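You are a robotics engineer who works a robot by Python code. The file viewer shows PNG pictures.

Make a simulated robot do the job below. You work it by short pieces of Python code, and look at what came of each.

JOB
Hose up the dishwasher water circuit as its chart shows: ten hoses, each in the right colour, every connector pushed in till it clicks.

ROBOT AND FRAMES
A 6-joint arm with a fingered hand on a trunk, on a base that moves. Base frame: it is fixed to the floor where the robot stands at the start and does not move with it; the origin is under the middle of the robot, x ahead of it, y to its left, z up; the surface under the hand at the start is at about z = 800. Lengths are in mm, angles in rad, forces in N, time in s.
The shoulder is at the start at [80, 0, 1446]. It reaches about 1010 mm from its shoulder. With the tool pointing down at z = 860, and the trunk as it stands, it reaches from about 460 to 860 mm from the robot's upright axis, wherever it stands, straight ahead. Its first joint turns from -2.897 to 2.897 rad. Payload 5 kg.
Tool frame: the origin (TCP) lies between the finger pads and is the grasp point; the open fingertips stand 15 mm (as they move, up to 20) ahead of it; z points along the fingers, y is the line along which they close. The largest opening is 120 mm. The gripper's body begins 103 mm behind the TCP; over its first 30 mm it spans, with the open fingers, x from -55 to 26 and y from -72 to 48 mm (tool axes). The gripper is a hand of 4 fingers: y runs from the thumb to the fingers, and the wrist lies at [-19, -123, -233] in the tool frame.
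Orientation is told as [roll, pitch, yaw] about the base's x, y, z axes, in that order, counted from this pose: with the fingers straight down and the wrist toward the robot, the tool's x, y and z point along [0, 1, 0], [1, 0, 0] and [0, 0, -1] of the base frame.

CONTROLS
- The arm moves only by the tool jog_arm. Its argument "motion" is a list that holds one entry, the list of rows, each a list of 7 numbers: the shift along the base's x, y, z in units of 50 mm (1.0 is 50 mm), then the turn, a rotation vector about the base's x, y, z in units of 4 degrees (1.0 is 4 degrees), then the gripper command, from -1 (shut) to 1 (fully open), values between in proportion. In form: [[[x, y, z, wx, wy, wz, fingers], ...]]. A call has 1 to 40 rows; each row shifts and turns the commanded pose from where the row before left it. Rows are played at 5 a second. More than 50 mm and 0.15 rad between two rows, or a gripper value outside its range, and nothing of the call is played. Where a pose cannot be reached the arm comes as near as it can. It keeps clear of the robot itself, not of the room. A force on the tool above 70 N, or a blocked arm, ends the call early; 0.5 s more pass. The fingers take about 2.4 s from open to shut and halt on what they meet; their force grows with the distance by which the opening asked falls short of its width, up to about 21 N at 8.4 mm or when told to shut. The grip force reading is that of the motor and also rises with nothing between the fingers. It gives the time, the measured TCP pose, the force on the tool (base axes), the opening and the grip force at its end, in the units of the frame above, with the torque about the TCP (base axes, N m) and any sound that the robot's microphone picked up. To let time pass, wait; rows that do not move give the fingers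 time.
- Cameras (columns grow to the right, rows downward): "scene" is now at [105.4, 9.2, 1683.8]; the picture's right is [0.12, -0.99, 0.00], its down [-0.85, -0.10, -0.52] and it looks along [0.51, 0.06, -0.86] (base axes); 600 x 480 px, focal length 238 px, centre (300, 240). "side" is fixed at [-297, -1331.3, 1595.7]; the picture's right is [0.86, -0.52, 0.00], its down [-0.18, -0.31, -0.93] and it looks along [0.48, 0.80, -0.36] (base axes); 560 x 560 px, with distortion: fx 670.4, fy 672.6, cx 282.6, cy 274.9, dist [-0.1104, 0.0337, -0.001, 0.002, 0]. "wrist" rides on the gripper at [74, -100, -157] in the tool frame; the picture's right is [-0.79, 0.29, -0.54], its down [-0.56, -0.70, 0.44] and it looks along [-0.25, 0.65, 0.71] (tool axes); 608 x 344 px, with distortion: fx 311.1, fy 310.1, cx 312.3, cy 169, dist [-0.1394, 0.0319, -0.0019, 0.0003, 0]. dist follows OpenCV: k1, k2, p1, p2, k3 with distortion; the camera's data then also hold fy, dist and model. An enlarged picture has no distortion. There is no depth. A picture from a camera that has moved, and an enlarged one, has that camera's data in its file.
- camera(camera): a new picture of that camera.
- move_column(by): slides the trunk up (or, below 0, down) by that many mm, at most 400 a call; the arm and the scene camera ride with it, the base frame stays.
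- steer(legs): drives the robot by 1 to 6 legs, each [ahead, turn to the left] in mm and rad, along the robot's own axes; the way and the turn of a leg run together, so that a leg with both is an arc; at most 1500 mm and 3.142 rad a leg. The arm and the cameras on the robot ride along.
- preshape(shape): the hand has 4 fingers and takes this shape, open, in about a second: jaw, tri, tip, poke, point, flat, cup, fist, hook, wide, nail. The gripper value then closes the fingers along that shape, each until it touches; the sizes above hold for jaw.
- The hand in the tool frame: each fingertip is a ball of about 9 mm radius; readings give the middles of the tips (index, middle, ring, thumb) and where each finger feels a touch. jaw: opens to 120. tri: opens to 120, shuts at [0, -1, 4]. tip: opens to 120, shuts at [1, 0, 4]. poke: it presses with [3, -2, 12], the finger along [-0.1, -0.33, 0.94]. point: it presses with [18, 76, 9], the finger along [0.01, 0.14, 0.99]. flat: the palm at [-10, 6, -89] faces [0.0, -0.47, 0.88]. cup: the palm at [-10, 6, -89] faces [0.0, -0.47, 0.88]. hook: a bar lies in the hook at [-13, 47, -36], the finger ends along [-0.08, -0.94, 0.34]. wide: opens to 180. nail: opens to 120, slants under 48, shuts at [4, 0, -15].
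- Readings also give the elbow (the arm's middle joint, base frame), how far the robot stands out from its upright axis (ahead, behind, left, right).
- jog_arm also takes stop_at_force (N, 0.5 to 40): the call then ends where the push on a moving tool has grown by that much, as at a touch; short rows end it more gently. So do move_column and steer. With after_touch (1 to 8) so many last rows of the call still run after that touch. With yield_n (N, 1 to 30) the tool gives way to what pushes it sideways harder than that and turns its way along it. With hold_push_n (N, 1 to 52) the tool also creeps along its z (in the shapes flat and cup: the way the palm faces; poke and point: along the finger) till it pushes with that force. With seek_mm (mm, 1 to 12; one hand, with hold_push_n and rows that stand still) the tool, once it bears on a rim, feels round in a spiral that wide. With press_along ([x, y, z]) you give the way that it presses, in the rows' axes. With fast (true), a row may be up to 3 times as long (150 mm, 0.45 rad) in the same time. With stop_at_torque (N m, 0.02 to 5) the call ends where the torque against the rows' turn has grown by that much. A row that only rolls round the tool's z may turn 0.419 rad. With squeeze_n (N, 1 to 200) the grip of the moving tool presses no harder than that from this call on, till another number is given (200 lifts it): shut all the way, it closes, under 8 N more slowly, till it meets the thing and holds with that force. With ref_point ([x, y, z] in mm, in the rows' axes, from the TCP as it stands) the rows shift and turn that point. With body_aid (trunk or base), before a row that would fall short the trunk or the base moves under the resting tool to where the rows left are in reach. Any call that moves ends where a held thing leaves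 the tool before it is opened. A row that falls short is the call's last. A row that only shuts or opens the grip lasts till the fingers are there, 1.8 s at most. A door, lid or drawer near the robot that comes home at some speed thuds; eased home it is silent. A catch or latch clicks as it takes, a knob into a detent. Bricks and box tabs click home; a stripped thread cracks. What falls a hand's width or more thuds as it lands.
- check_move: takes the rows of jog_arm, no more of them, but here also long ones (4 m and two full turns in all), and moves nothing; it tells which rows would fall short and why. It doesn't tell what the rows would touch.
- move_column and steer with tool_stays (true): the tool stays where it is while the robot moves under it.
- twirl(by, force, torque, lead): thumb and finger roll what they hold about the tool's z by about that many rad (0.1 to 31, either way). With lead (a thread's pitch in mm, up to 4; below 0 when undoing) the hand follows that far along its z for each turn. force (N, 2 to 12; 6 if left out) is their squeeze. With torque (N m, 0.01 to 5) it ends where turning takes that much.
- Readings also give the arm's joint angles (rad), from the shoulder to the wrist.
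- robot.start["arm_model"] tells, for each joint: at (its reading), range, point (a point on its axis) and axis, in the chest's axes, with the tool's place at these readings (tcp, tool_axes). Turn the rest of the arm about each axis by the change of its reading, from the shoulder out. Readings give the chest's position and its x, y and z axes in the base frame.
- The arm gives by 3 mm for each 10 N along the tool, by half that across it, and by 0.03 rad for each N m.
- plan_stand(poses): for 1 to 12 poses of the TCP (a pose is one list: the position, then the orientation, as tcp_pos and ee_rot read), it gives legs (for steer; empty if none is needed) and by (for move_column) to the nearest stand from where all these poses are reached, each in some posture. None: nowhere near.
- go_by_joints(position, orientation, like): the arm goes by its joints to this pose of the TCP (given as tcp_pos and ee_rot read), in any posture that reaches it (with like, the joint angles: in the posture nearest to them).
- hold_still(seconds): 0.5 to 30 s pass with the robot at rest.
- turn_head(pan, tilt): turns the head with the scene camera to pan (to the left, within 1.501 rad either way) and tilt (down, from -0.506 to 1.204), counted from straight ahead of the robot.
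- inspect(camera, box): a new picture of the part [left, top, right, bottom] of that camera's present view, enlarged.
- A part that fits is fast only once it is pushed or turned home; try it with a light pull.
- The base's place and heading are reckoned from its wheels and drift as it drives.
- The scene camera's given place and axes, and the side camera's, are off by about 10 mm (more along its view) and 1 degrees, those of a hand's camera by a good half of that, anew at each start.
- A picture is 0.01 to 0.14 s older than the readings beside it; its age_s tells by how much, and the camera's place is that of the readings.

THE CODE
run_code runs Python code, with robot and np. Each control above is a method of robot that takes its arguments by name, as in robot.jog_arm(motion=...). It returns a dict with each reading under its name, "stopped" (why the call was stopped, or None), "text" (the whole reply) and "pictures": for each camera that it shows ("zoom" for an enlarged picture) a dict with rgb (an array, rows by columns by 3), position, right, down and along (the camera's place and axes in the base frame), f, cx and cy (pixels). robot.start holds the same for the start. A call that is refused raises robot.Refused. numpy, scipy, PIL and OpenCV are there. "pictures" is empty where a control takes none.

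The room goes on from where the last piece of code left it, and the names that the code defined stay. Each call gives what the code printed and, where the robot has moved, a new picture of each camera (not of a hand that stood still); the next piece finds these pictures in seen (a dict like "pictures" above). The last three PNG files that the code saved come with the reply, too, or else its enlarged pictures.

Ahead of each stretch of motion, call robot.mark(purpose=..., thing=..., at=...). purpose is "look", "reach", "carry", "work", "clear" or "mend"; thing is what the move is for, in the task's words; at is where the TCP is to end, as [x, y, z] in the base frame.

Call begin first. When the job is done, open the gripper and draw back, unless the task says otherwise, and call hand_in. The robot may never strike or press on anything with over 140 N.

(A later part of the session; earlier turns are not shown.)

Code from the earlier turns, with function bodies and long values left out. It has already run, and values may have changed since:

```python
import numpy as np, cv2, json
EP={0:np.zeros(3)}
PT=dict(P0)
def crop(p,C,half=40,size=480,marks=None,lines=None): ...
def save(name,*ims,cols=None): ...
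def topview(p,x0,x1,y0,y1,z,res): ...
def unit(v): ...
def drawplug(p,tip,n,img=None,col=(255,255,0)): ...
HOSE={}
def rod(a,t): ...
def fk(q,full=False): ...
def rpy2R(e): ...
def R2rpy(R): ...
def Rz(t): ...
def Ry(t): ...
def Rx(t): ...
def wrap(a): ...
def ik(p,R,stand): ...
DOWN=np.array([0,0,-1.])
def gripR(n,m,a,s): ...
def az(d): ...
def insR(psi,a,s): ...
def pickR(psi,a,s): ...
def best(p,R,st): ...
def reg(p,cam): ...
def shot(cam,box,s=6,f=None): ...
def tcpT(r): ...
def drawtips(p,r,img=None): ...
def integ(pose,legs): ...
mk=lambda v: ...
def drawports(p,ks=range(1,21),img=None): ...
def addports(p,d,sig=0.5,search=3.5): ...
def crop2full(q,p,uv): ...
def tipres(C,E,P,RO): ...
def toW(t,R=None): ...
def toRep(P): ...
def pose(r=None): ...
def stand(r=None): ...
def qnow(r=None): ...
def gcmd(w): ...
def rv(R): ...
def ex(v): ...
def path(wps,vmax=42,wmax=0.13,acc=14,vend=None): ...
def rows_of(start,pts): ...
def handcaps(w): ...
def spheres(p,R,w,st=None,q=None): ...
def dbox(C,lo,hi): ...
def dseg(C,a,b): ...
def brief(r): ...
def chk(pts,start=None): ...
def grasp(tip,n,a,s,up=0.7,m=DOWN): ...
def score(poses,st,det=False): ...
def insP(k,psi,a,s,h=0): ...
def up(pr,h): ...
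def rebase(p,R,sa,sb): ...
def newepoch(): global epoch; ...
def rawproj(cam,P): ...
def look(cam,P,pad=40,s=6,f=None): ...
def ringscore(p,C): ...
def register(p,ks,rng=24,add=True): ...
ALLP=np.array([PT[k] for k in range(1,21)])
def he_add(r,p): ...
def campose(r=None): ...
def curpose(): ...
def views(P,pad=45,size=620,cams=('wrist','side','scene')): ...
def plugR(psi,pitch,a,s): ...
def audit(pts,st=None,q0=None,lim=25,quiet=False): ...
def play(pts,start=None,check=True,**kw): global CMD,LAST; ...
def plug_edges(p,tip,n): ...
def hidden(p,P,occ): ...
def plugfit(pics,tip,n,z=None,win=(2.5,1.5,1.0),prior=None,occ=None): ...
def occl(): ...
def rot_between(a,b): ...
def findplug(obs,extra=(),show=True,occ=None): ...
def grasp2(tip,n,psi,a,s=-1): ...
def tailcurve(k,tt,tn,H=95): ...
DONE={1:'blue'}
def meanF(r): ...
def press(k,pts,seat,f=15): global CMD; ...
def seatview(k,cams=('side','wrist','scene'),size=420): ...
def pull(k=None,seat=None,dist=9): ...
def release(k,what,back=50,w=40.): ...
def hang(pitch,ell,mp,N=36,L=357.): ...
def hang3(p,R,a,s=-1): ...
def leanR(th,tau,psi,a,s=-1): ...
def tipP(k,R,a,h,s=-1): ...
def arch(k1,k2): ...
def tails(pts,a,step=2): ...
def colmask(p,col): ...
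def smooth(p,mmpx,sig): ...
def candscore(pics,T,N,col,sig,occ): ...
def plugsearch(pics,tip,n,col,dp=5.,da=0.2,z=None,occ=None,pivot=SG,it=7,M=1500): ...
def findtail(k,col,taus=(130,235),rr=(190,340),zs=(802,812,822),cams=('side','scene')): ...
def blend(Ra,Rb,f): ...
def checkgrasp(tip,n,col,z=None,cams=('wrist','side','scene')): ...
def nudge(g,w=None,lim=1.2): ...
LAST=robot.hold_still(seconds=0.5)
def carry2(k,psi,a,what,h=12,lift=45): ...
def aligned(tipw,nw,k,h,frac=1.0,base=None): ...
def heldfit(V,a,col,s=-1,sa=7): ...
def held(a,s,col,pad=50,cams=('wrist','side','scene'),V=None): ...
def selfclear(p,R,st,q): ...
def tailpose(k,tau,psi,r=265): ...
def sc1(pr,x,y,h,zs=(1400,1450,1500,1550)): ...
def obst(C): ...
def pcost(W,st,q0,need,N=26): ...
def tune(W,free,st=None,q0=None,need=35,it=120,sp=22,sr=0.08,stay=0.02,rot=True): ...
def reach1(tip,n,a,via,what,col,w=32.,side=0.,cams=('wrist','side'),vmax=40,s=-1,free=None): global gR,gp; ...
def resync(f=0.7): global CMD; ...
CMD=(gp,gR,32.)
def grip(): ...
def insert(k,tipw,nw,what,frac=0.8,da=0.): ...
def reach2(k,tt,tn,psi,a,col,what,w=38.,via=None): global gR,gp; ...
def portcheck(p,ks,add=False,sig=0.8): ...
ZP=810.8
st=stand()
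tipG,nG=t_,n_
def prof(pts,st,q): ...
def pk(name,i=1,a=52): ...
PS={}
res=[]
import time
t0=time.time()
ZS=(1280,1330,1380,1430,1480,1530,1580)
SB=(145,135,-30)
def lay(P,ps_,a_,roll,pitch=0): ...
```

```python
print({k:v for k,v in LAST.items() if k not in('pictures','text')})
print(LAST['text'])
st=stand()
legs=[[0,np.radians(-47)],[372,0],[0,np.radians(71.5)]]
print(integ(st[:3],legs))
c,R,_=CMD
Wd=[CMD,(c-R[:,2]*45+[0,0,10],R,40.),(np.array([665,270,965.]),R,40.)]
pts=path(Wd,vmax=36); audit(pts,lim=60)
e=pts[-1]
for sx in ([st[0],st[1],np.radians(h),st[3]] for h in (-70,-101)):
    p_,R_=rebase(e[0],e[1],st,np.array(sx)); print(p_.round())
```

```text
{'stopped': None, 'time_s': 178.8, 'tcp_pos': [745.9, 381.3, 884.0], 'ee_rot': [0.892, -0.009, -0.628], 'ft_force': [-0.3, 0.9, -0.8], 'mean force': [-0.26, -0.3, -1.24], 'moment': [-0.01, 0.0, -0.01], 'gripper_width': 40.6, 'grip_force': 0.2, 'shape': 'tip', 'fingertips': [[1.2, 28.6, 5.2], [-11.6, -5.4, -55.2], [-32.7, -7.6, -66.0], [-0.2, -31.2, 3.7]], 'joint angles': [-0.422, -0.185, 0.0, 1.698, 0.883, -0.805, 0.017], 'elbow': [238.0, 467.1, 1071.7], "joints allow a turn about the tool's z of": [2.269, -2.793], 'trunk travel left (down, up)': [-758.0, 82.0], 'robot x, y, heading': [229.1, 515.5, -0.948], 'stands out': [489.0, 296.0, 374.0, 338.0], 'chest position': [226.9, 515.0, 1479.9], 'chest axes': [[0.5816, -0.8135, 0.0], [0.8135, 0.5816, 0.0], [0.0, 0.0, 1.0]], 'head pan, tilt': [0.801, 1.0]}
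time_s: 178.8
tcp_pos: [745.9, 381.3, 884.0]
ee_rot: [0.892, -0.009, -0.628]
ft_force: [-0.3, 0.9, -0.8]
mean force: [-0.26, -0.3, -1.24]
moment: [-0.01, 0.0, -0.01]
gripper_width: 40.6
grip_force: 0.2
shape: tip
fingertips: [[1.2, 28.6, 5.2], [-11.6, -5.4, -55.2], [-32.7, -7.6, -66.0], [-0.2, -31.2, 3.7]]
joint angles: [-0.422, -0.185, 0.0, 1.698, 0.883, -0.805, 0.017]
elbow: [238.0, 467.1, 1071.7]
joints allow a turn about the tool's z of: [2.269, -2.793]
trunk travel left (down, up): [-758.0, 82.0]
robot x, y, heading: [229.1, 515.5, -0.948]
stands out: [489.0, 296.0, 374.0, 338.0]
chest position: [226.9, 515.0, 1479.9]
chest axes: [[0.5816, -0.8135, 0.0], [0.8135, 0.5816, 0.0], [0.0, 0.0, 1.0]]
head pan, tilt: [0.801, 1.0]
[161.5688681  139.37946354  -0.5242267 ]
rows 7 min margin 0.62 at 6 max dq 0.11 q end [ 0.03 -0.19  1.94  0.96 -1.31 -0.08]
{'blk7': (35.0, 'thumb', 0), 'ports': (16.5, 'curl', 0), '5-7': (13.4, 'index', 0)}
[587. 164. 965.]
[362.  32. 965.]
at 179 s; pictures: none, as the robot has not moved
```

```python
Wd=[CMD,(c-R[:,2]*45+[0,0,12],R,40.),(np.array([660,275,1020.]),R,36.)]
pts=path(Wd,vmax=38)
robot.mark(purpose='clear',thing='blue hose at port 7',at=toRep(Wd[-1][0]).round().tolist())
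play(pts)
robot.mark(purpose='reach',thing='green hose left of the board',at=toRep(np.array([663,733,816.])).round().tolist())
legs=[[0,float(np.radians(-48))],[376,0],[0,float(np.radians(72.5))]]
LAST=robot.steer(legs=legs); print(LAST['text'])
LAST=robot.move_column(by=-80); print(LAST['chest position'],LAST['stopped'])
LAST=robot.turn_head(pan=0.5,tilt=1.0); print(LAST['tcp_pos'],LAST['joint angles'])
```

```text
t 180.8 tcp [ 659.9  277.4 1019.7] F [0.1, -0.1, -0.8] M [-0.03, -0.01, 0.0] w 36.8 gf 0.1 stopped None
   fingertips: [[1.0, 27.2, 5.3], [-11.6, -5.4, -55.2], [-33.0, -8.3, -65.1], [0.0, -28.3, 2.9]]
   joints allow a turn about the tool's z of: [1.222, -1.571]
   err [0.4 2.2 1.1] [-0.002 -0.003  0.   ]
time_s: 189.6
tcp_pos: [629.2, 109.8, 1021.3]
ee_rot: [0.892, -0.011, -0.214]
ft_force: [-0.5, -0.5, -0.2]
moment: [-0.02, 0.01, -0.04]
gripper_width: 37.5
grip_force: 0.0
shape: tip
fingertips: [[-0.5, 26.7, 5.4], [-11.6, -5.4, -55.2], [-33.0, -8.3, -65.1], [0.0, -28.3, 2.9]]
joint angles: [0.031, -0.188, 0.0, 2.101, 0.935, -1.403, 0.047]
elbow: [187.5, 126.6, 1070.6]
trunk travel left (down, up): [-758.0, 82.0]
robot x, y, heading: [148.9, 148.1, -0.534]
stands out: [509.0, 296.0, 338.0, 338.0]
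chest position: [149.1, 146.9, 1479.9]
chest axes: [[0.8586, -0.5127, 0.0], [0.5127, 0.8586, 0.0], [0.0, 0.0, 1.0]]
head pan, tilt: [0.801, 1.0]
[149.2, 147.2, 1401.3] None
[629.8, 109.2, 941.5] [0.031, -0.188, 0.0, 2.103, 0.935, -1.405, 0.049]
at 192 s; pictures: scene, wrist, side
```

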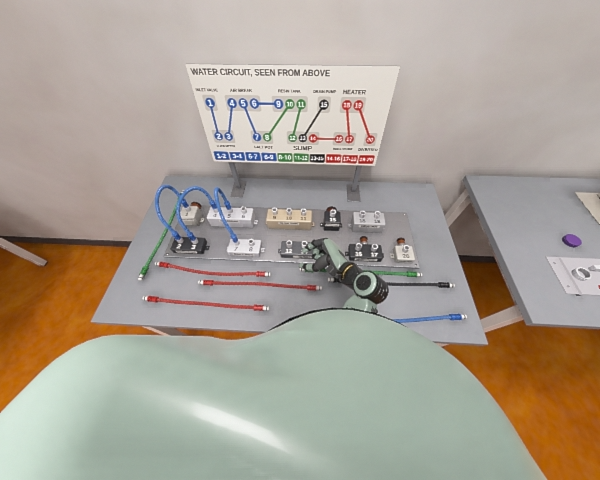

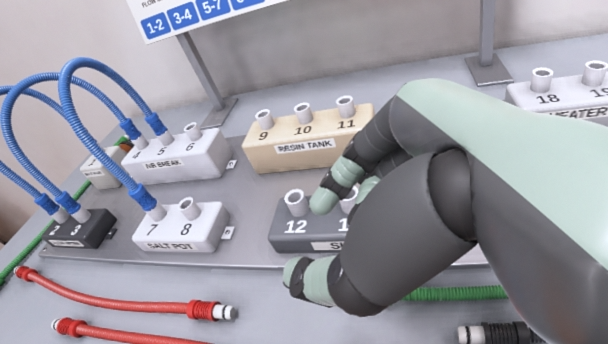

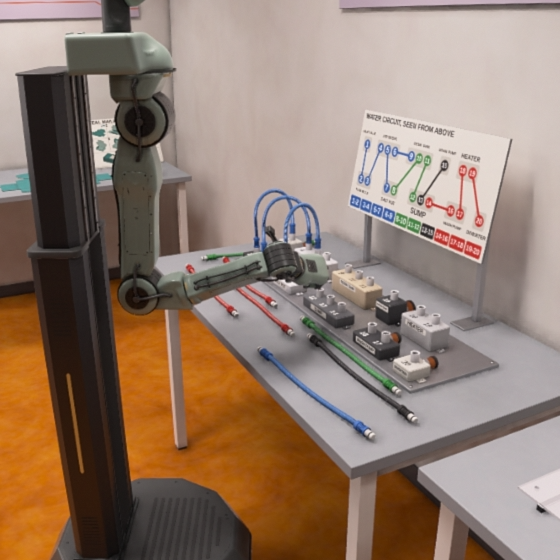

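```python
newepoch()
free=[k for k in range(1,21) if k not in DONE]
p=look('scene',ALLP,60); register(p,[k for k in free if k not in (13,14)])
print(stand(),curpose()[0],EP)
CMD=(*curpose(),36.)
portcheck(p,free)
pw=look('wrist',np.array([PT[k] for k in (6,8,9,10,11,12,18,19)]),25,s=3); portcheck(pw,[6,8,9,10,11,12,18,19])
pd=look('side',ALLP,40); portcheck(pd,free)
save('t.png',drawports(p),drawports(pw),cols=1)
```

```text
reg [6, 8, 9, 10, 11, 12, 15, 16, 17, 18, 19, 20] shift [-2.3353  5.7024  0.014 ] dz 0.1 rms 0.04
[ 1.55396215e+02  1.41800929e+02 -5.27005227e-01  1.40140000e+03] [636.1971005  109.69867046 941.9644499 ] {0: array([0., 0., 0.]), 1: array([  9.05625316, -10.5693372 ,  -0.01060912]), 2: array([ 9.05885001e+00, -1.11334691e+01, -1.71563159e-03]), 3: array([ 6.09621457, -5.29907105,  0.01224809])}
scene [(6, [-0.0, -0.0]), (8, [-0.1, -0.1]), (9, [-0.0, -0.0]), (10, [-0.0, 0.0]), (11, [-0.0, 0.0]), (12, [-0.1, -0.0]), (13, [-0.0, -0.0]), (15, [0.1, -0.0]), (16, [-0.0, 0.0]), (17, [-0.1, 0.0]), (18, [-0.0, 0.0]), (19, [-0.1, -0.0]), (20, [-0.1, 0.1])]
wrist [(6, [1.0, 1.3]), (8, [0.9, 0.8]), (9, [0.9, 0.7]), (10, [0.7, 0.7]), (11, [0.7, 0.5]), (12, [0.8, 0.4]), (18, [0.2, 1.1]), (19, [0.1, 1.3])]
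side [(6, [-0.0, 0.2]), (9, [0.1, 0.4]), (10, [0.1, 0.4]), (11, [0.1, 0.4]), (12, [0.1, 0.5]), (13, [0.0, 0.0]), (14, [0.0, -0.1]), (15, [-0.0, -0.0]), (16, [0.1, -0.1]), (17, [0.1, 0.2]), (18, [0.1, 0.2]), (19, [-0.0, 0.2]), (20, [0.1, 0.3])]
at 192 s; pictures: t.png
```

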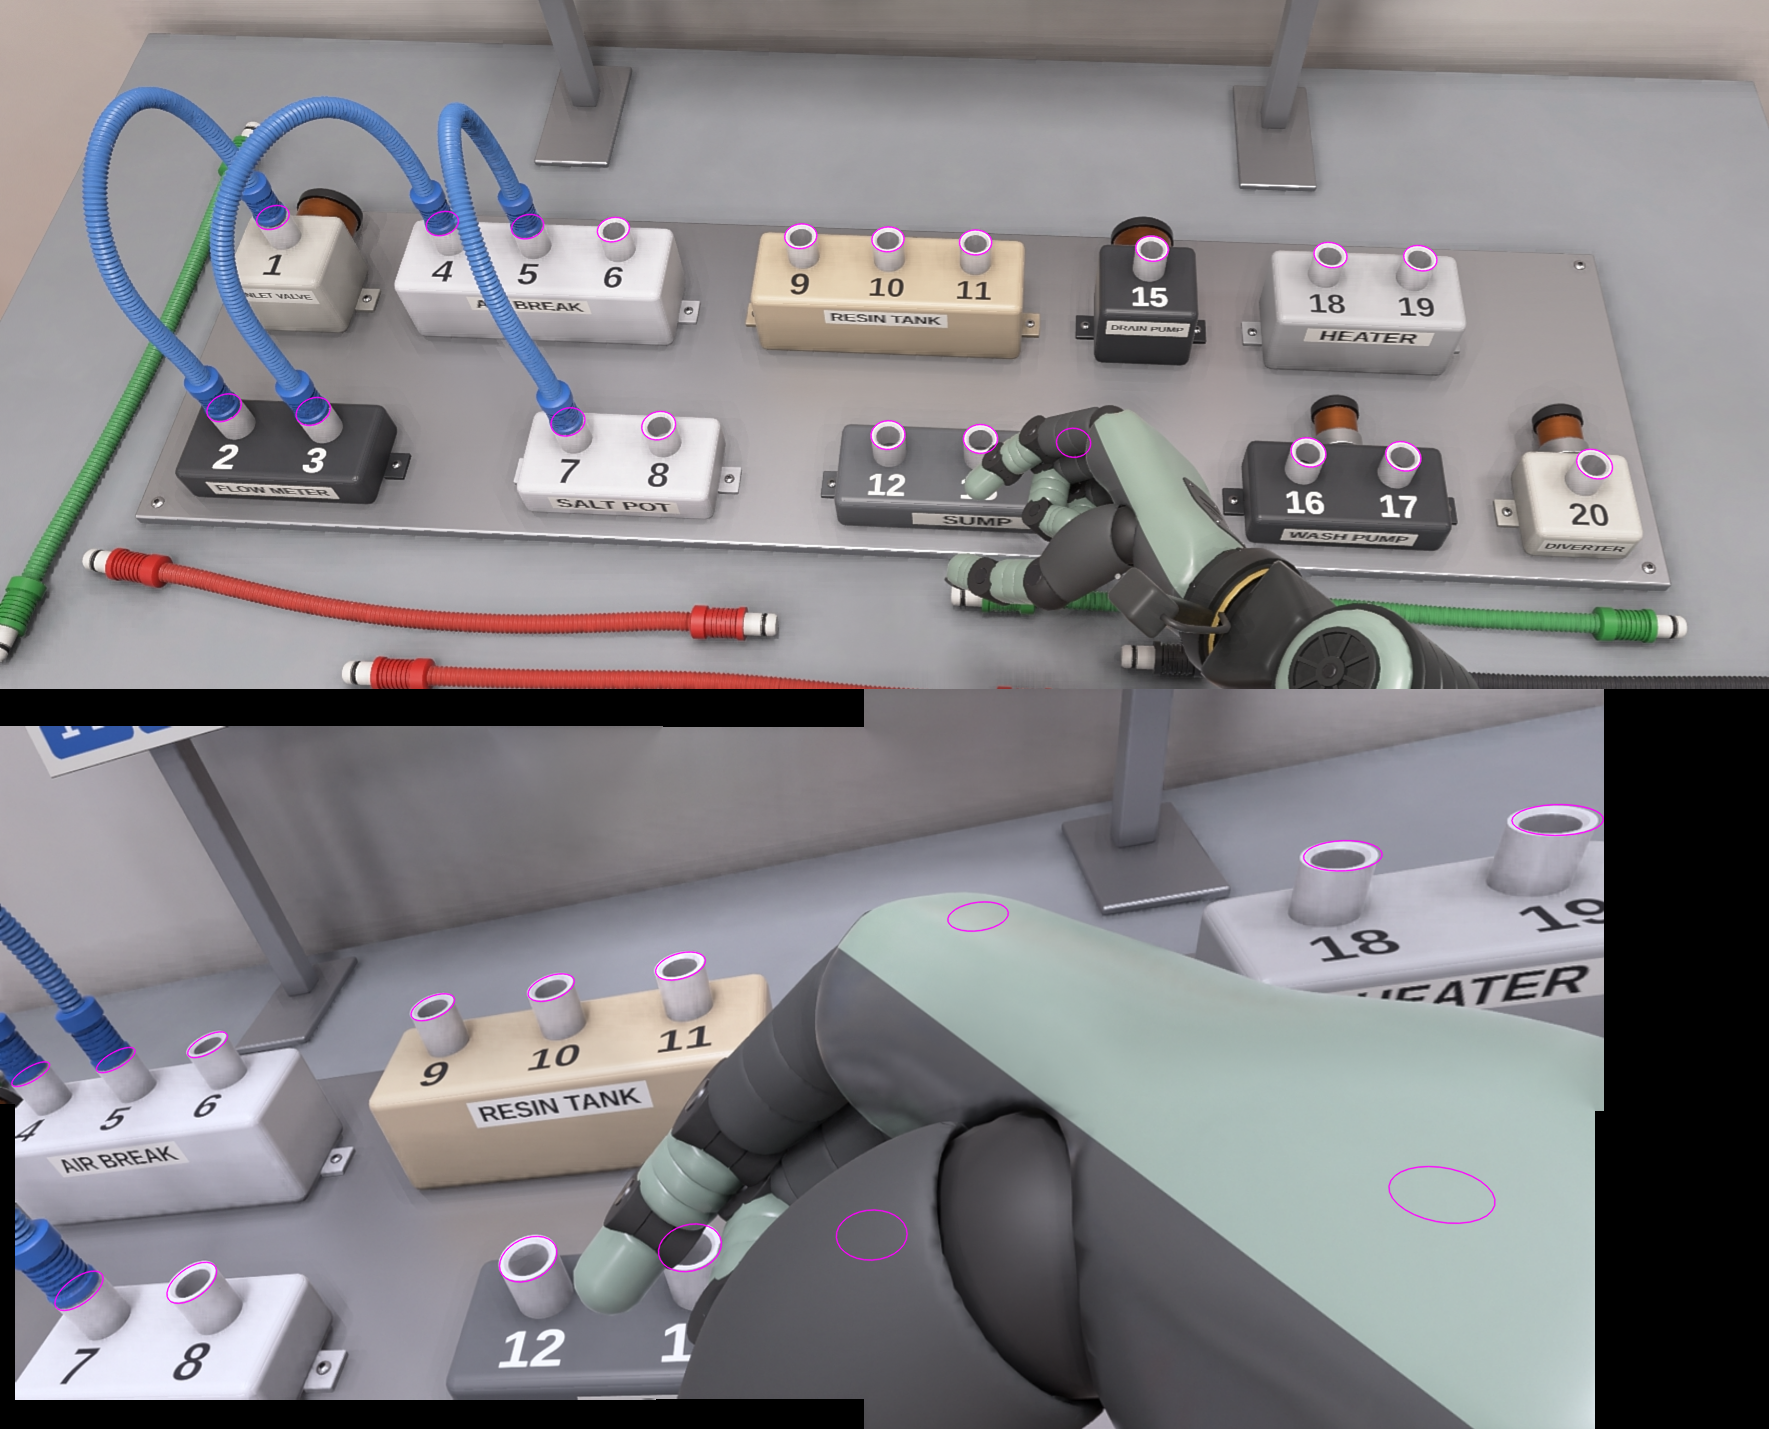

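```python
COLN={'G':'green','R':'red','B':'blue','K':'black'}
def refit(name,i,guess=None,dp=4,da=0.1,cams=('scene','side')):
    t,n=guess or HOSE[name][i]; t=np.array(t,float); n=unit(np.array(n,float))
    V=views(t-n*28,pad=45+dp,cams=cams); t2,n2=plugsearch(V,t,n,COLN[name[0]],dp,da,z=ZP,occ=occl())
    print(name,i,t2.round(1),'az %.1f'%(np.degrees(np.arctan2(n2[1],n2[0]))%360),'moved',(t2-t).round(1)); HOSE[name]=list(HOSE[name]); HOSE[name][i]=(t2,n2)
    return [drawplug(crop(v,t2-n2*27,45,300),t2,n2) for v in V]
ims=[]
for nm,i in (('G1',0),('R1',1),('R3',1),('B4',1),('G2',1),('K',1)): ims+=refit(nm,i)
save('t.png',*ims,cols=4)
tipG,nG=HOSE['G1'][0]; st=stand()
for a_ in (105,110,115,120,125): print(a_,score([grasp(tipG,nG,a_,1,up=1.5)],st),[x[0].round(2).tolist() for x in ik(*grasp(tipG,nG,a_,1,up=1.5),st)][:1])
```

```text
G1 0 [627.1 737.  810.8] az 173.2 moved [ 0.5 -0.1  0.6]
R1 1 [637.3 238.  810.8] az 266.1 moved [ 3.9 -0.   0.6]
R3 1 [506.7 237.1 810.8] az 265.7 moved [ 1.3 -0.7  0.6]
B4 1 [ 461.3 -442.6  810.8] az 270.4 moved [ 2.  -0.3  0.6]
G2 1 [ 620.6 -337.2  810.8] az 265.8 moved [ 0.4 -0.1  0.6]
K 1 [ 574.6 -443.4  810.8] az 265.6 moved [ 0.3 -0.1  0.6]
105 0.3048189564924735 [[-1.46, 0.77, 0.66, 0.18, -0.76, -0.7]]
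110 0.3750017325488495 [[-1.49, 0.72, 0.73, 0.07, -0.73, -0.64]]
115 0.42191325543789493 [[-1.51, 0.69, 0.78, -0.05, -0.71, -0.59]]
120 0.4503137389698737 [[-1.54, 0.66, 0.81, -0.17, -0.67, -0.53]]
125 0.4623196638762095 [[-1.57, 0.64, 0.82, -0.31, -0.64, -0.45]]
at 192 s; pictures: t.png
```

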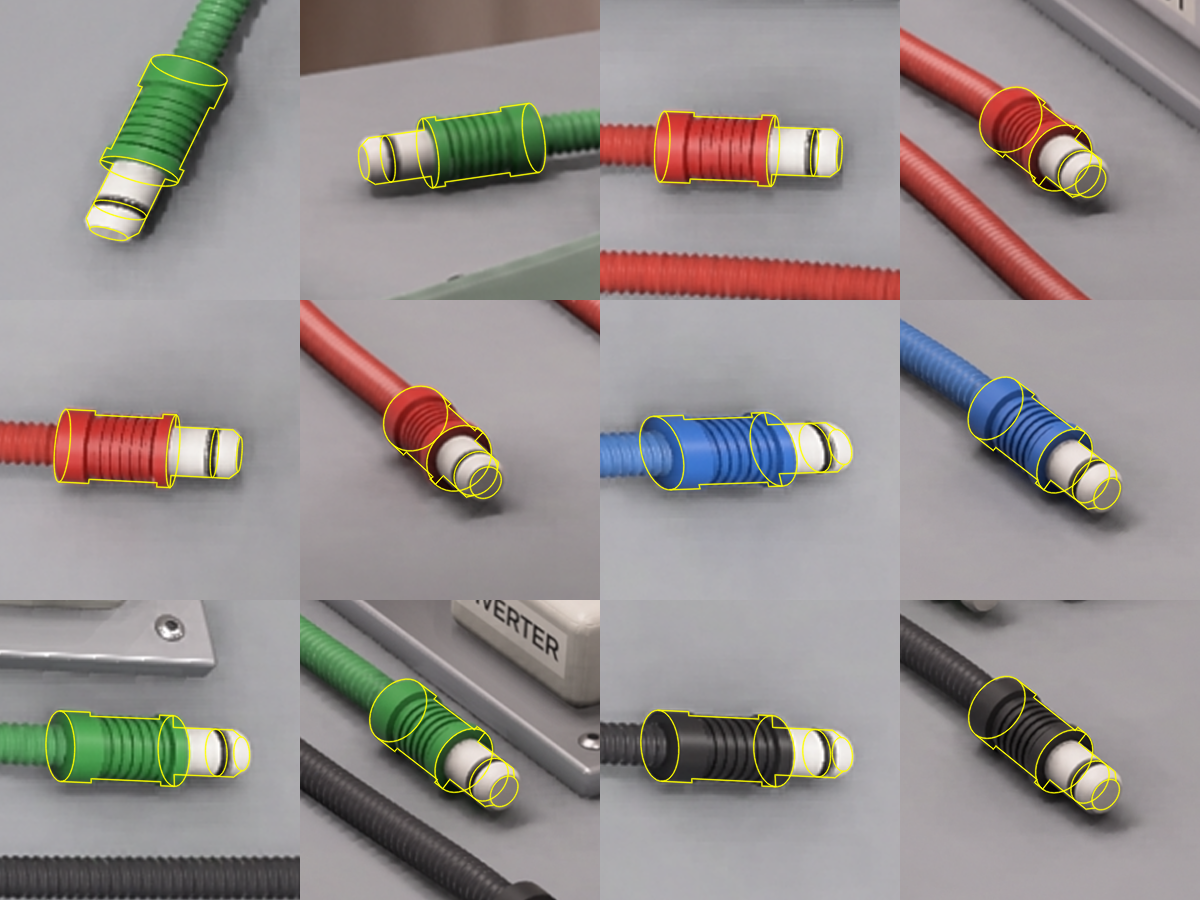

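```python
SG=36; AG=110
gp,gR=grasp(tipG,nG,AG,1,up=1.5); gp=gp+gR[:,1]*0.7
W=[CMD,(np.array([610,380,960.]),blend(CMD[1],gR,.5),34.),(np.array([625,650,925.]),blend(CMD[1],gR,.93),34.),(gp+[0,0,38]-gR[:,2]*4,gR,34.),(gp,gR,34.)]
W=tune(W,[1,2],need=45,it=120); ptsG=path(W,vmax=40,vend=3.5); m,wo,qG=audit(ptsG,lim=70); chk(ptsG)
print([np.round(w[0]).tolist() for w in W])
WD=[(gp,gR,8.4),(*lay([615,738,850],176,AG,2,6),8.4),(*lay([520,700,925],190,AG,10,15),8.4),(*lay([490,540,940],215,AG,22,15),8.4),(*lay([505,340,890],236,AG,32,8),8.4),(*lay([525,215,840],243,AG,35,0),8.4),(*lay([528,190,826],243,AG,35,0),8.4)]
ptsD=path(WD,vmax=28,wmax=.09,vend=5); audit(ptsD,q0=qG,lim=60)
for x in prof(ptsD,st,qG)[::2]: print(x)
```

```text
tune 18 -> 18 [[0.0, 0.0, 0.0], [0.0, 0.0, 0.0]]
rows 26 min margin 0.30 at 6 max dq 0.14 q end [-1.49  0.72  0.73  0.06 -0.73 -0.64]
{'table': (2.5, 'thumb', 25), 'board': (64.8, 'thumb', 25), 'column': (52.9, 'upper', 3)}
every row is in reach
fingertips at the last pose, as now bent (base frame): [[667.0, 760.0, 811.0], [653.0, 729.0, 872.0], [670.0, 724.0, 888.0], [659.0, 705.0, 813.0]]
[[636.0, 110.0, 942.0], [610.0, 380.0, 960.0], [625.0, 650.0, 925.0], [660.0, 734.0, 858.0], [662.0, 734.0, 816.0]]
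rows 30 min margin 0.18 at 25 max dq 0.13 q end [-0.71 -0.28  2.22  0.26 -1.8  -2.61]
{'table': (3.3, 'index', 29), 'column': (46.5, 'upper', 29)}
(np.float64(0.43), 80, [-1.5, 0.7, 0.78, 0.03, -0.76, -0.62])
(np.float64(0.67), 78, [-1.58, 0.61, 1.03, -0.09, -0.9, -0.57])
(np.float64(0.9), 68, [-1.66, 0.53, 1.26, -0.16, -1.06, -0.6])
(np.float64(0.79), 58, [-1.72, 0.46, 1.47, -0.19, -1.22, -0.7])
(np.float64(0.66), 56, [-1.73, 0.37, 1.67, -0.16, -1.35, -0.88])
(np.float64(0.55), 61, [-1.7, 0.27, 1.86, -0.1, -1.46, -1.06])
(np.float64(0.45), 71, [-1.65, 0.17, 2.01, -0.03, -1.56, -1.23])
(np.float64(0.36), 79, [-1.58, 0.08, 2.14, 0.04, -1.64, -1.39])
(np.float64(0.31), 80, [-1.48, -0.01, 2.22, 0.11, -1.69, -1.57])
(np.float64(0.29), 80, [-1.36, -0.09, 2.27, 0.17, -1.72, -1.76])
(np.float64(0.26), 69, [-1.23, -0.17, 2.3, 0.22, -1.74, -1.96])
(np.float64(0.23), 55, [-1.08, -0.23, 2.31, 0.25, -1.78, -2.16])
(np.float64(0.18), 43, [-0.93, -0.25, 2.27, 0.25, -1.82, -2.37])
(np.float64(0.19), 31, [-0.8, -0.27, 2.24, 0.25, -1.82, -2.52])
(np.float64(0.2), 23, [-0.73, -0.28, 2.22, 0.26, -1.8, -2.6])
at 192 s; pictures: scene, wrist, side
```

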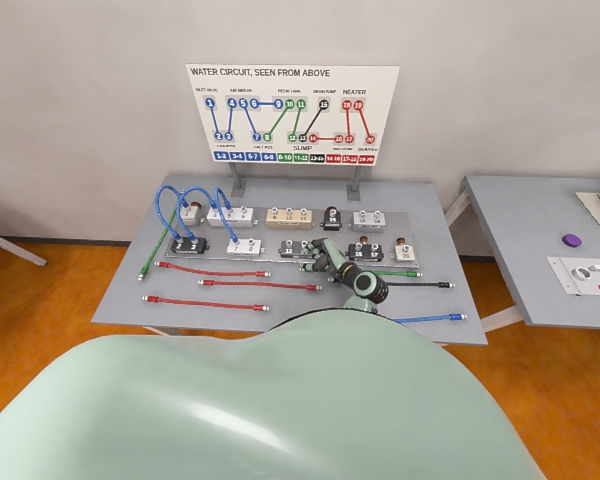

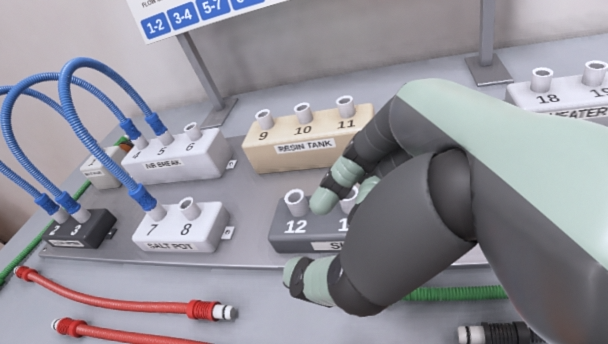

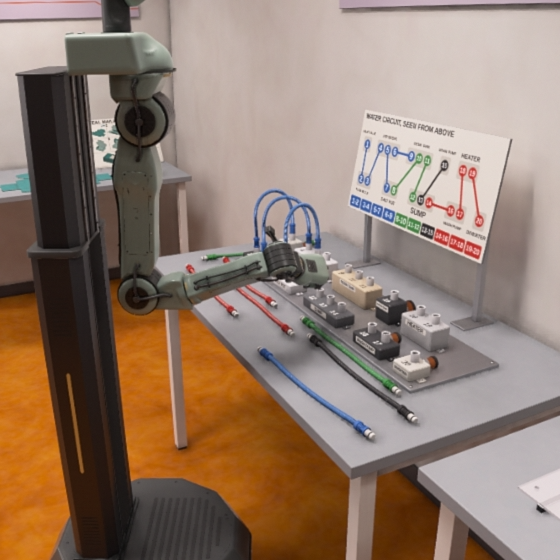

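```python
robot.mark(purpose='reach',thing='green hose left of the board',at=toRep(gp).round().tolist())
play(ptsG); resync()
t_,n_,g=checkgrasp(tipG,nG,'green',z=ZP)
```

```text
t 198.4 tcp [662.4 734.7 814.7] F [1.1, -0.1, 3.5] M [0.07, -0.05, 0.0] w 35.8 gf 0.2 stopped None
   fingertips: [[-0.6, 25.3, 5.0], [-12.2, -3.9, -56.0], [-33.0, -8.3, -65.1], [-0.5, -27.0, 3.7]]
   touch: [[3.8, 28.0, 16.0], -, -, -]
   joints allow a turn about the tool's z of: [1.047, -0.349]
   err [-0.1  1.1 -1.3] [-0.    -0.002  0.002]
moved [-0.4  0.7 -0. ] [0.   0.01 0.  ] grip point in tool [ 0.4 -1.5  4.1]
at 198 s; pictures: scene, wrist, side, t.png
```

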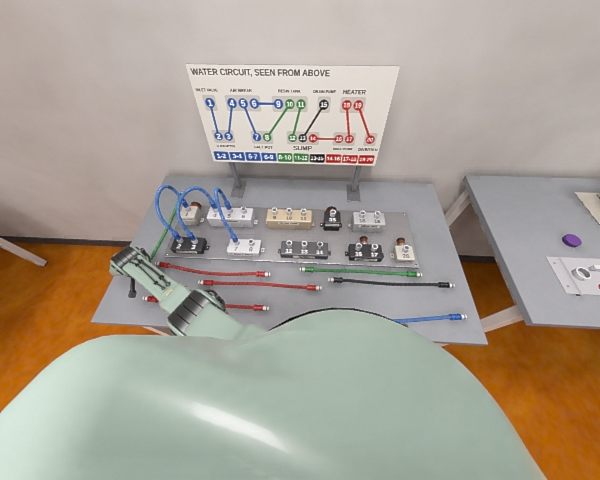

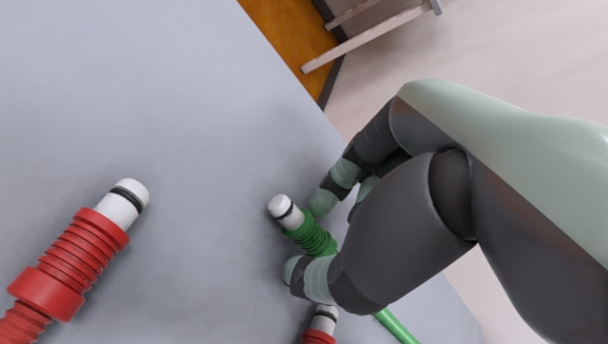

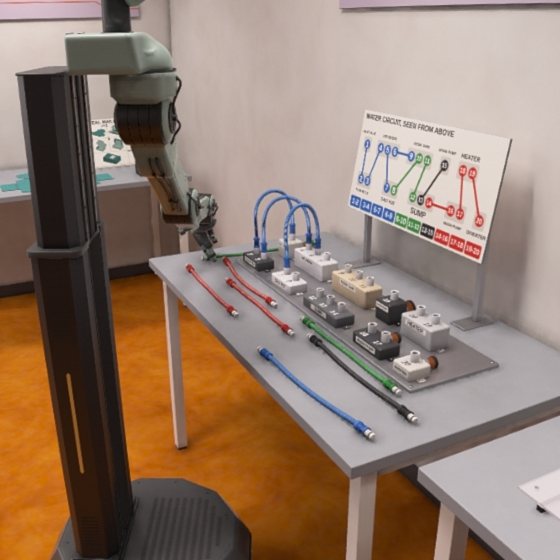

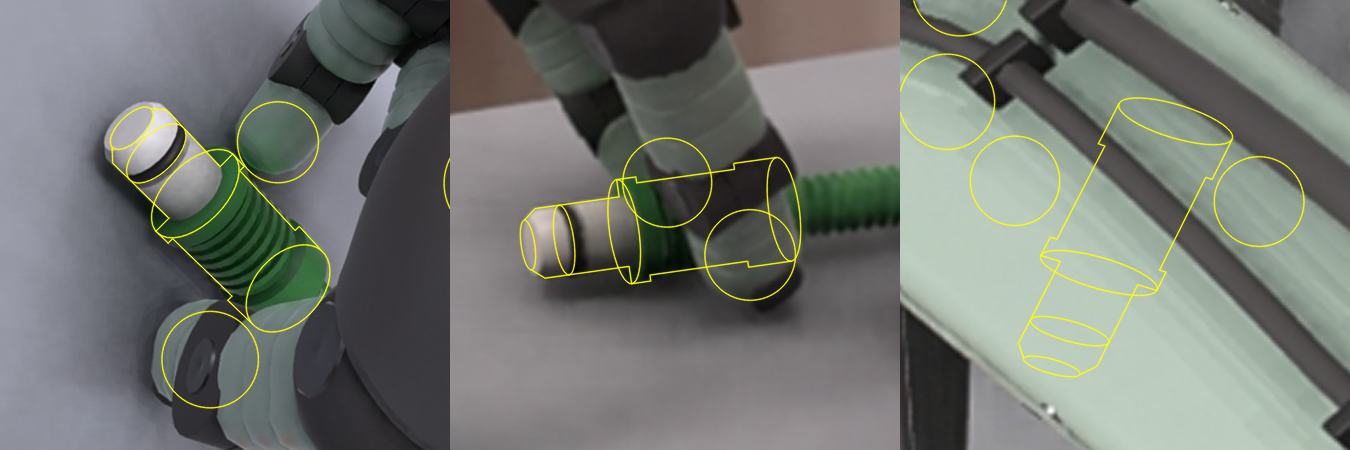

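```python
CMD=(CMD[0],CMD[1],CMD[2]); WG=11.5
play([(CMD[0]+[0,0,1.2],CMD[1],WG)],check=False); ft=np.array(LAST['fingertips']); print('shear',(ft[0]-ft[3]).round(1))
```

```text
t 199.0 tcp [661.3 736.6 816.3] F [0.7, 0.4, 1.8] M [0.05, -0.02, 0.0] w 20.0 gf 15.5 stopped None
   fingertips: [[0.9, 17.1, 4.9], [-12.2, -3.9, -56.0], [-33.0, -8.3, -65.1], [0.0, -19.0, 2.7]]
   touch: [[4.3, 19.3, 15.2], -, -, [-0.2, -9.9, 4.5]]
   joints allow a turn about the tool's z of: [1.047, -0.349]
   err [-1.   1.7 -0.6] [-0.    -0.002  0.003]
shear [ 0.9 36.1  2.2]
at 199 s; pictures: scene, wrist, side
```

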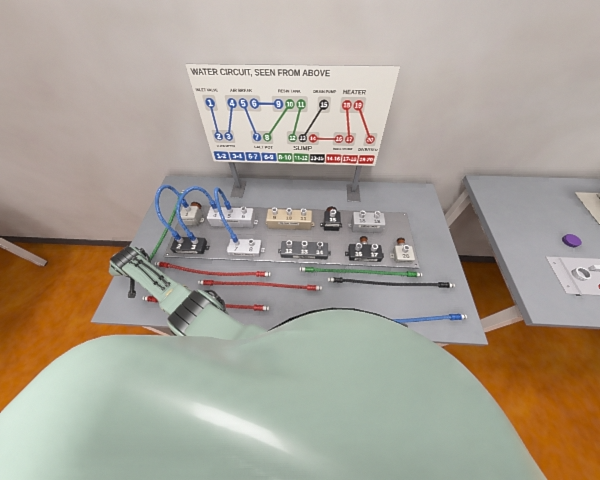

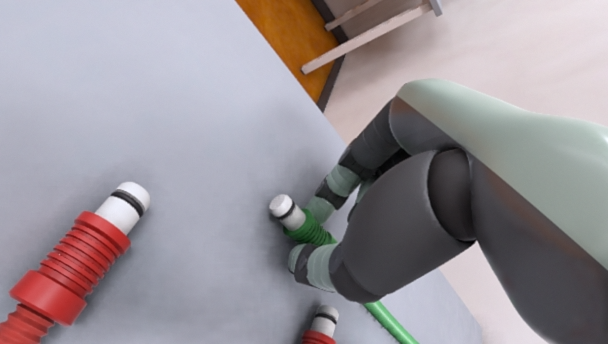

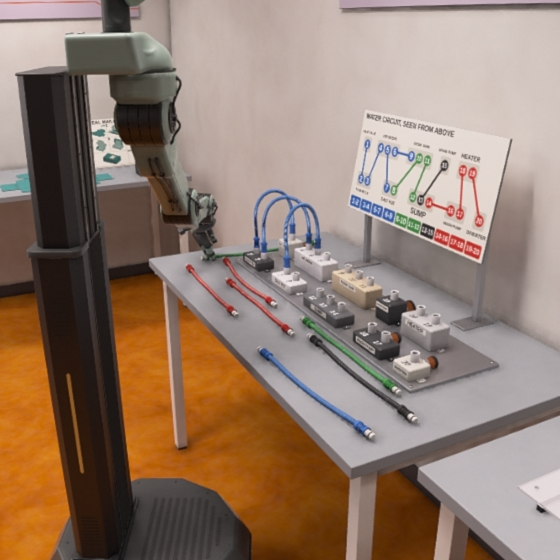

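```python
resync(); w=WG
WD=[CMD,(*lay([618,740,852],175,AG,2,6),w),(*lay([520,715,945],186,AG,10,15),w),(*lay([488,560,975],212,AG,22,15),w),(*lay([505,350,905],236,AG,32,8),w),(*lay([534,225,840],244,AG,34,0),w),(*lay([540,195,825],245,AG,34,0),w)]
ptsD=path(WD,vmax=27,wmax=.085,vend=5); audit(ptsD,lim=60); chk(ptsD)
```

```text
rows 32 min margin 0.16 at 27 max dq 0.12 q end [-0.7  -0.24  2.18  0.28 -1.83 -2.64]
{'table': (2.5, 'index', 31)}
every row is in reach
fingertips at the last pose, as now bent (base frame): [[524.0, 201.0, 811.0], [506.0, 200.0, 874.0], [508.0, 218.0, 889.0], [551.0, 189.0, 833.0]]
at 199 s; pictures: scene, wrist, side
```

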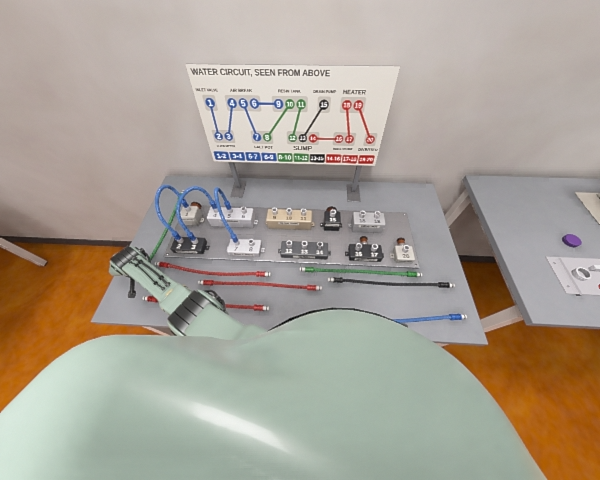

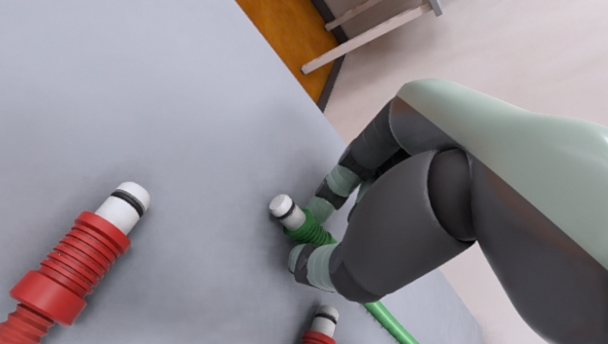

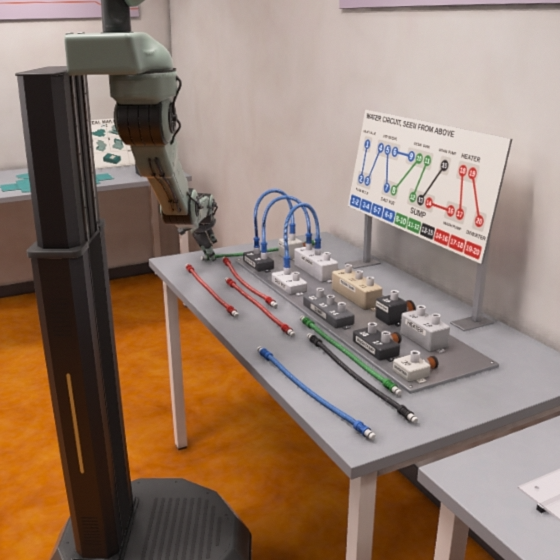

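```python
WD=[CMD,(*lay([618,740,852],175,AG,2,6),w),(*lay([520,715,945],186,AG,10,15),w),(*lay([488,560,975],212,AG,22,15),w),(*lay([508,360,915],236,AG,32,8),w),(*lay([535,235,858],243,AG,34,0),w),(*lay([541,185,833],244,AG,34,0),w)]
ptsD=path(WD,vmax=27,wmax=.085,vend=5); audit(ptsD,lim=60)
robot.mark(purpose='carry',thing='green hose to the front of the board',at=toRep(WD[-1][0]).round().tolist())
play(ptsD)
G=np.array([[430,-100,800],[430,860,800],[950,-100,800],[950,860,800]],float)
ps=look('scene',G,10,s=4); save('t.png',topview(ps,400,950,-150,880,810,1.0))
```

```text
rows 32 min margin 0.11 at 26 max dq 0.12 q end [-0.67 -0.24  2.2   0.29 -1.86 -2.65]
{'table': (8.8, 'thumb', 0), 'column': (59.6, 'upper', 31)}
t 206.7 tcp [540.2 184.8 832.7] F [-0.7, 0.3, 0.7] M [0.02, 0.05, -0.05] w 13.6 gf 3.0 stopped None
   fingertips: [[2.3, 17.2, 6.0], [-10.3, -3.7, -64.7], [-32.5, -5.6, -73.2], [0.1, -18.1, 2.5]]
   touch: [[2.9, 10.7, 5.7], -, -, [0.5, -9.8, 5.2]]
   joints allow a turn about the tool's z of: [0.349, -0.524]
   err [-0.3 -1.1  0.2] [ 0.003  0.    -0.002]
at 207 s; pictures: scene, wrist, side, t.png
```

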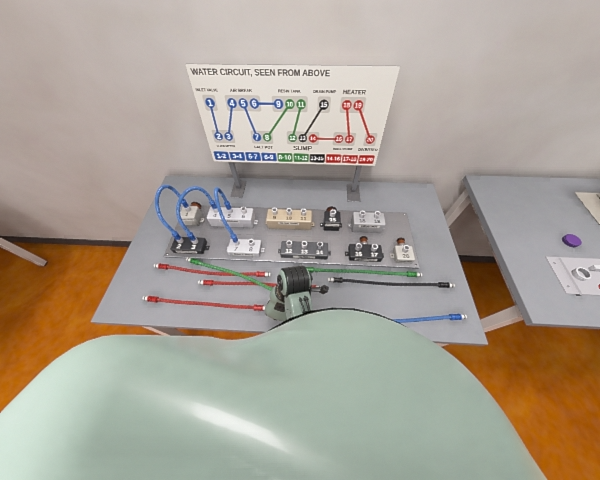

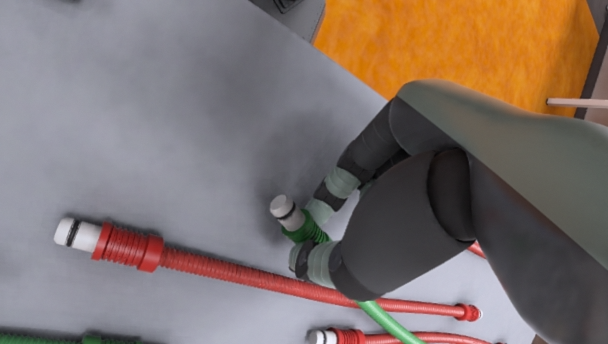

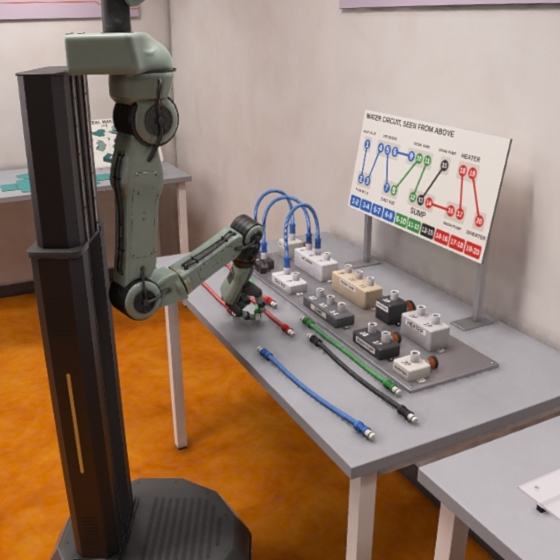

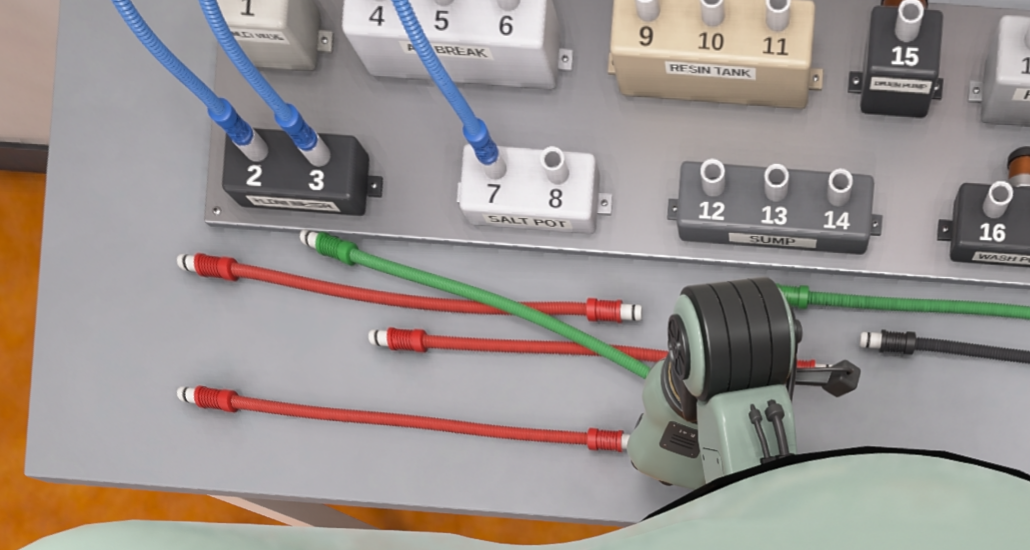

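```python
robot.mark(purpose='clear',thing='green hose',at=toRep(CMD[0]+[0,0,50]).round().tolist())
play([(CMD[0],CMD[1],34.)],check=False)
tip,n=HOSE['B4'][1]; A1_=52; SG=36
gp,gR=grasp(tip,n,A1_,-1,up=1.8); gp=gp+gR[:,1]*0.7
W=[CMD,(CMD[0]+[5,-10,50],blend(CMD[1],gR,.08),34.),(np.array([570,-20,930.]),blend(CMD[1],gR,.5),32.),(np.array([505,-300,915.]),blend(CMD[1],gR,.93),32.),(gp+[0,0,40]-n*4,gR,32.),(gp,gR,32.)]
W=tune(W,[2,3],it=160); pts=path(W,vmax=40,vend=3.5); audit(pts,lim=70); chk(pts)
V=views(np.array([540,185,811.]),cams=('wrist','side')); save('t.png',*[crop(v,np.array([540,185,811.]),60,450) for v in V])
```

```text
t 208.3 tcp [540.3 184.8 832.7] F [0.4, 0.3, -0.9] M [0.0, -0.01, 0.0] w 35.2 gf 0.1 stopped None
   mean force: [0.06, 0.14, -0.2]
   fingertips: [[1.1, 26.4, 5.2], [-12.1, -3.3, -56.6], [-32.5, -8.7, -65.9], [0.1, -25.9, 2.8]]
   joints allow a turn about the tool's z of: [0.349, -0.524]
   err [-0.1 -1.1  0.2] [ 0.003  0.    -0.002]
tune 295 -> 34 [[74.0, 36.0, -26.0], [16.0, -1.0, -36.0]]
rows 31 min margin 0.12 at 2 max dq 0.10 q end [ 0.75  0.03  1.7   0.55 -1.   -1.64]
{'table': (2.5, 'thumb', 30), 'blk12': (53.7, 'index', 12), 'blk16': (59.9, 'index', 15), 'ports': (67.5, 'index', 11), 'column': (54.4, 'upper', 3)}
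every row is in reach
fingertips at the last pose, as now bent (base frame): [[475.0, -406.0, 811.0], [445.0, -378.0, 867.0], [441.0, -388.0, 887.0], [422.0, -405.0, 813.0]]
at 208 s; pictures: scene, wrist, side, t.png
```

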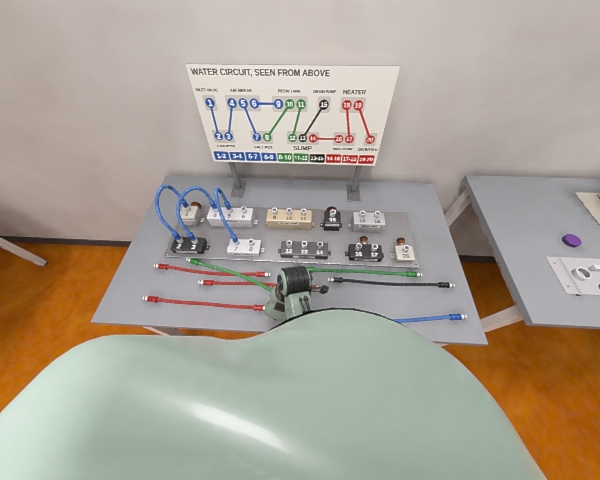

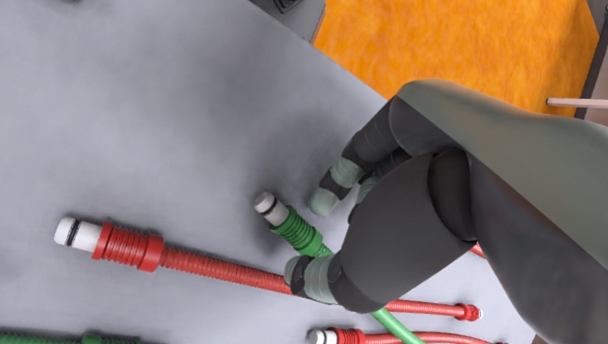

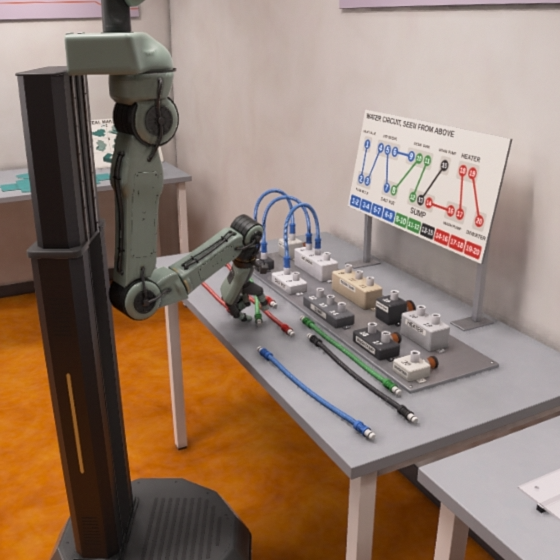

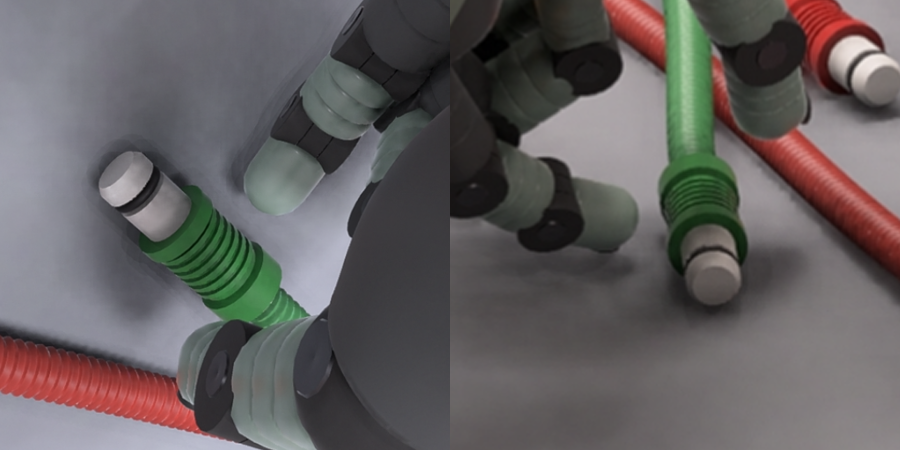

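```python
W[1]=(CMD[0]+[-2,-4,50],blend(CMD[1],gR,.06),34.); W[2]=(W[2][0]+[0,0,20],W[2][1],W[2][2])
pts=path(W,vmax=40,vend=3.5); audit(pts,lim=70)
robot.mark(purpose='reach',thing='last blue hose',at=toRep(gp).round().tolist())
play(pts); resync()
t_,n_,g=checkgrasp(tip,n,'blue',z=ZP,cams=('wrist','side'))
```

```text
rows 31 min margin 0.10 at 2 max dq 0.11 q end [ 0.75  0.03  1.7   0.55 -1.   -1.64]
{'table': (2.5, 'thumb', 30), 'column': (53.9, 'upper', 3)}
t 214.8 tcp [ 462.3 -405.8  815.8] F [-0.5, 0.5, -1.1] M [-0.05, -0.03, 0.02] w 33.3 gf 0.1 stopped None
   fingertips: [[1.1, 25.5, 5.2], [-12.1, -3.3, -56.6], [-32.9, -7.6, -64.6], [0.1, -25.9, 2.8]]
   joints allow a turn about the tool's z of: [0.698, -2.094]
   err [ 0.7 -2.1  1.1] [-0.005  0.004 -0.   ]
moved [-0.8 -0.4  0. ] [-0.03  0.   -0.01] grip point in tool [ 2.9 -0.9  5. ]
at 215 s; pictures: scene, wrist, side, t.png
```

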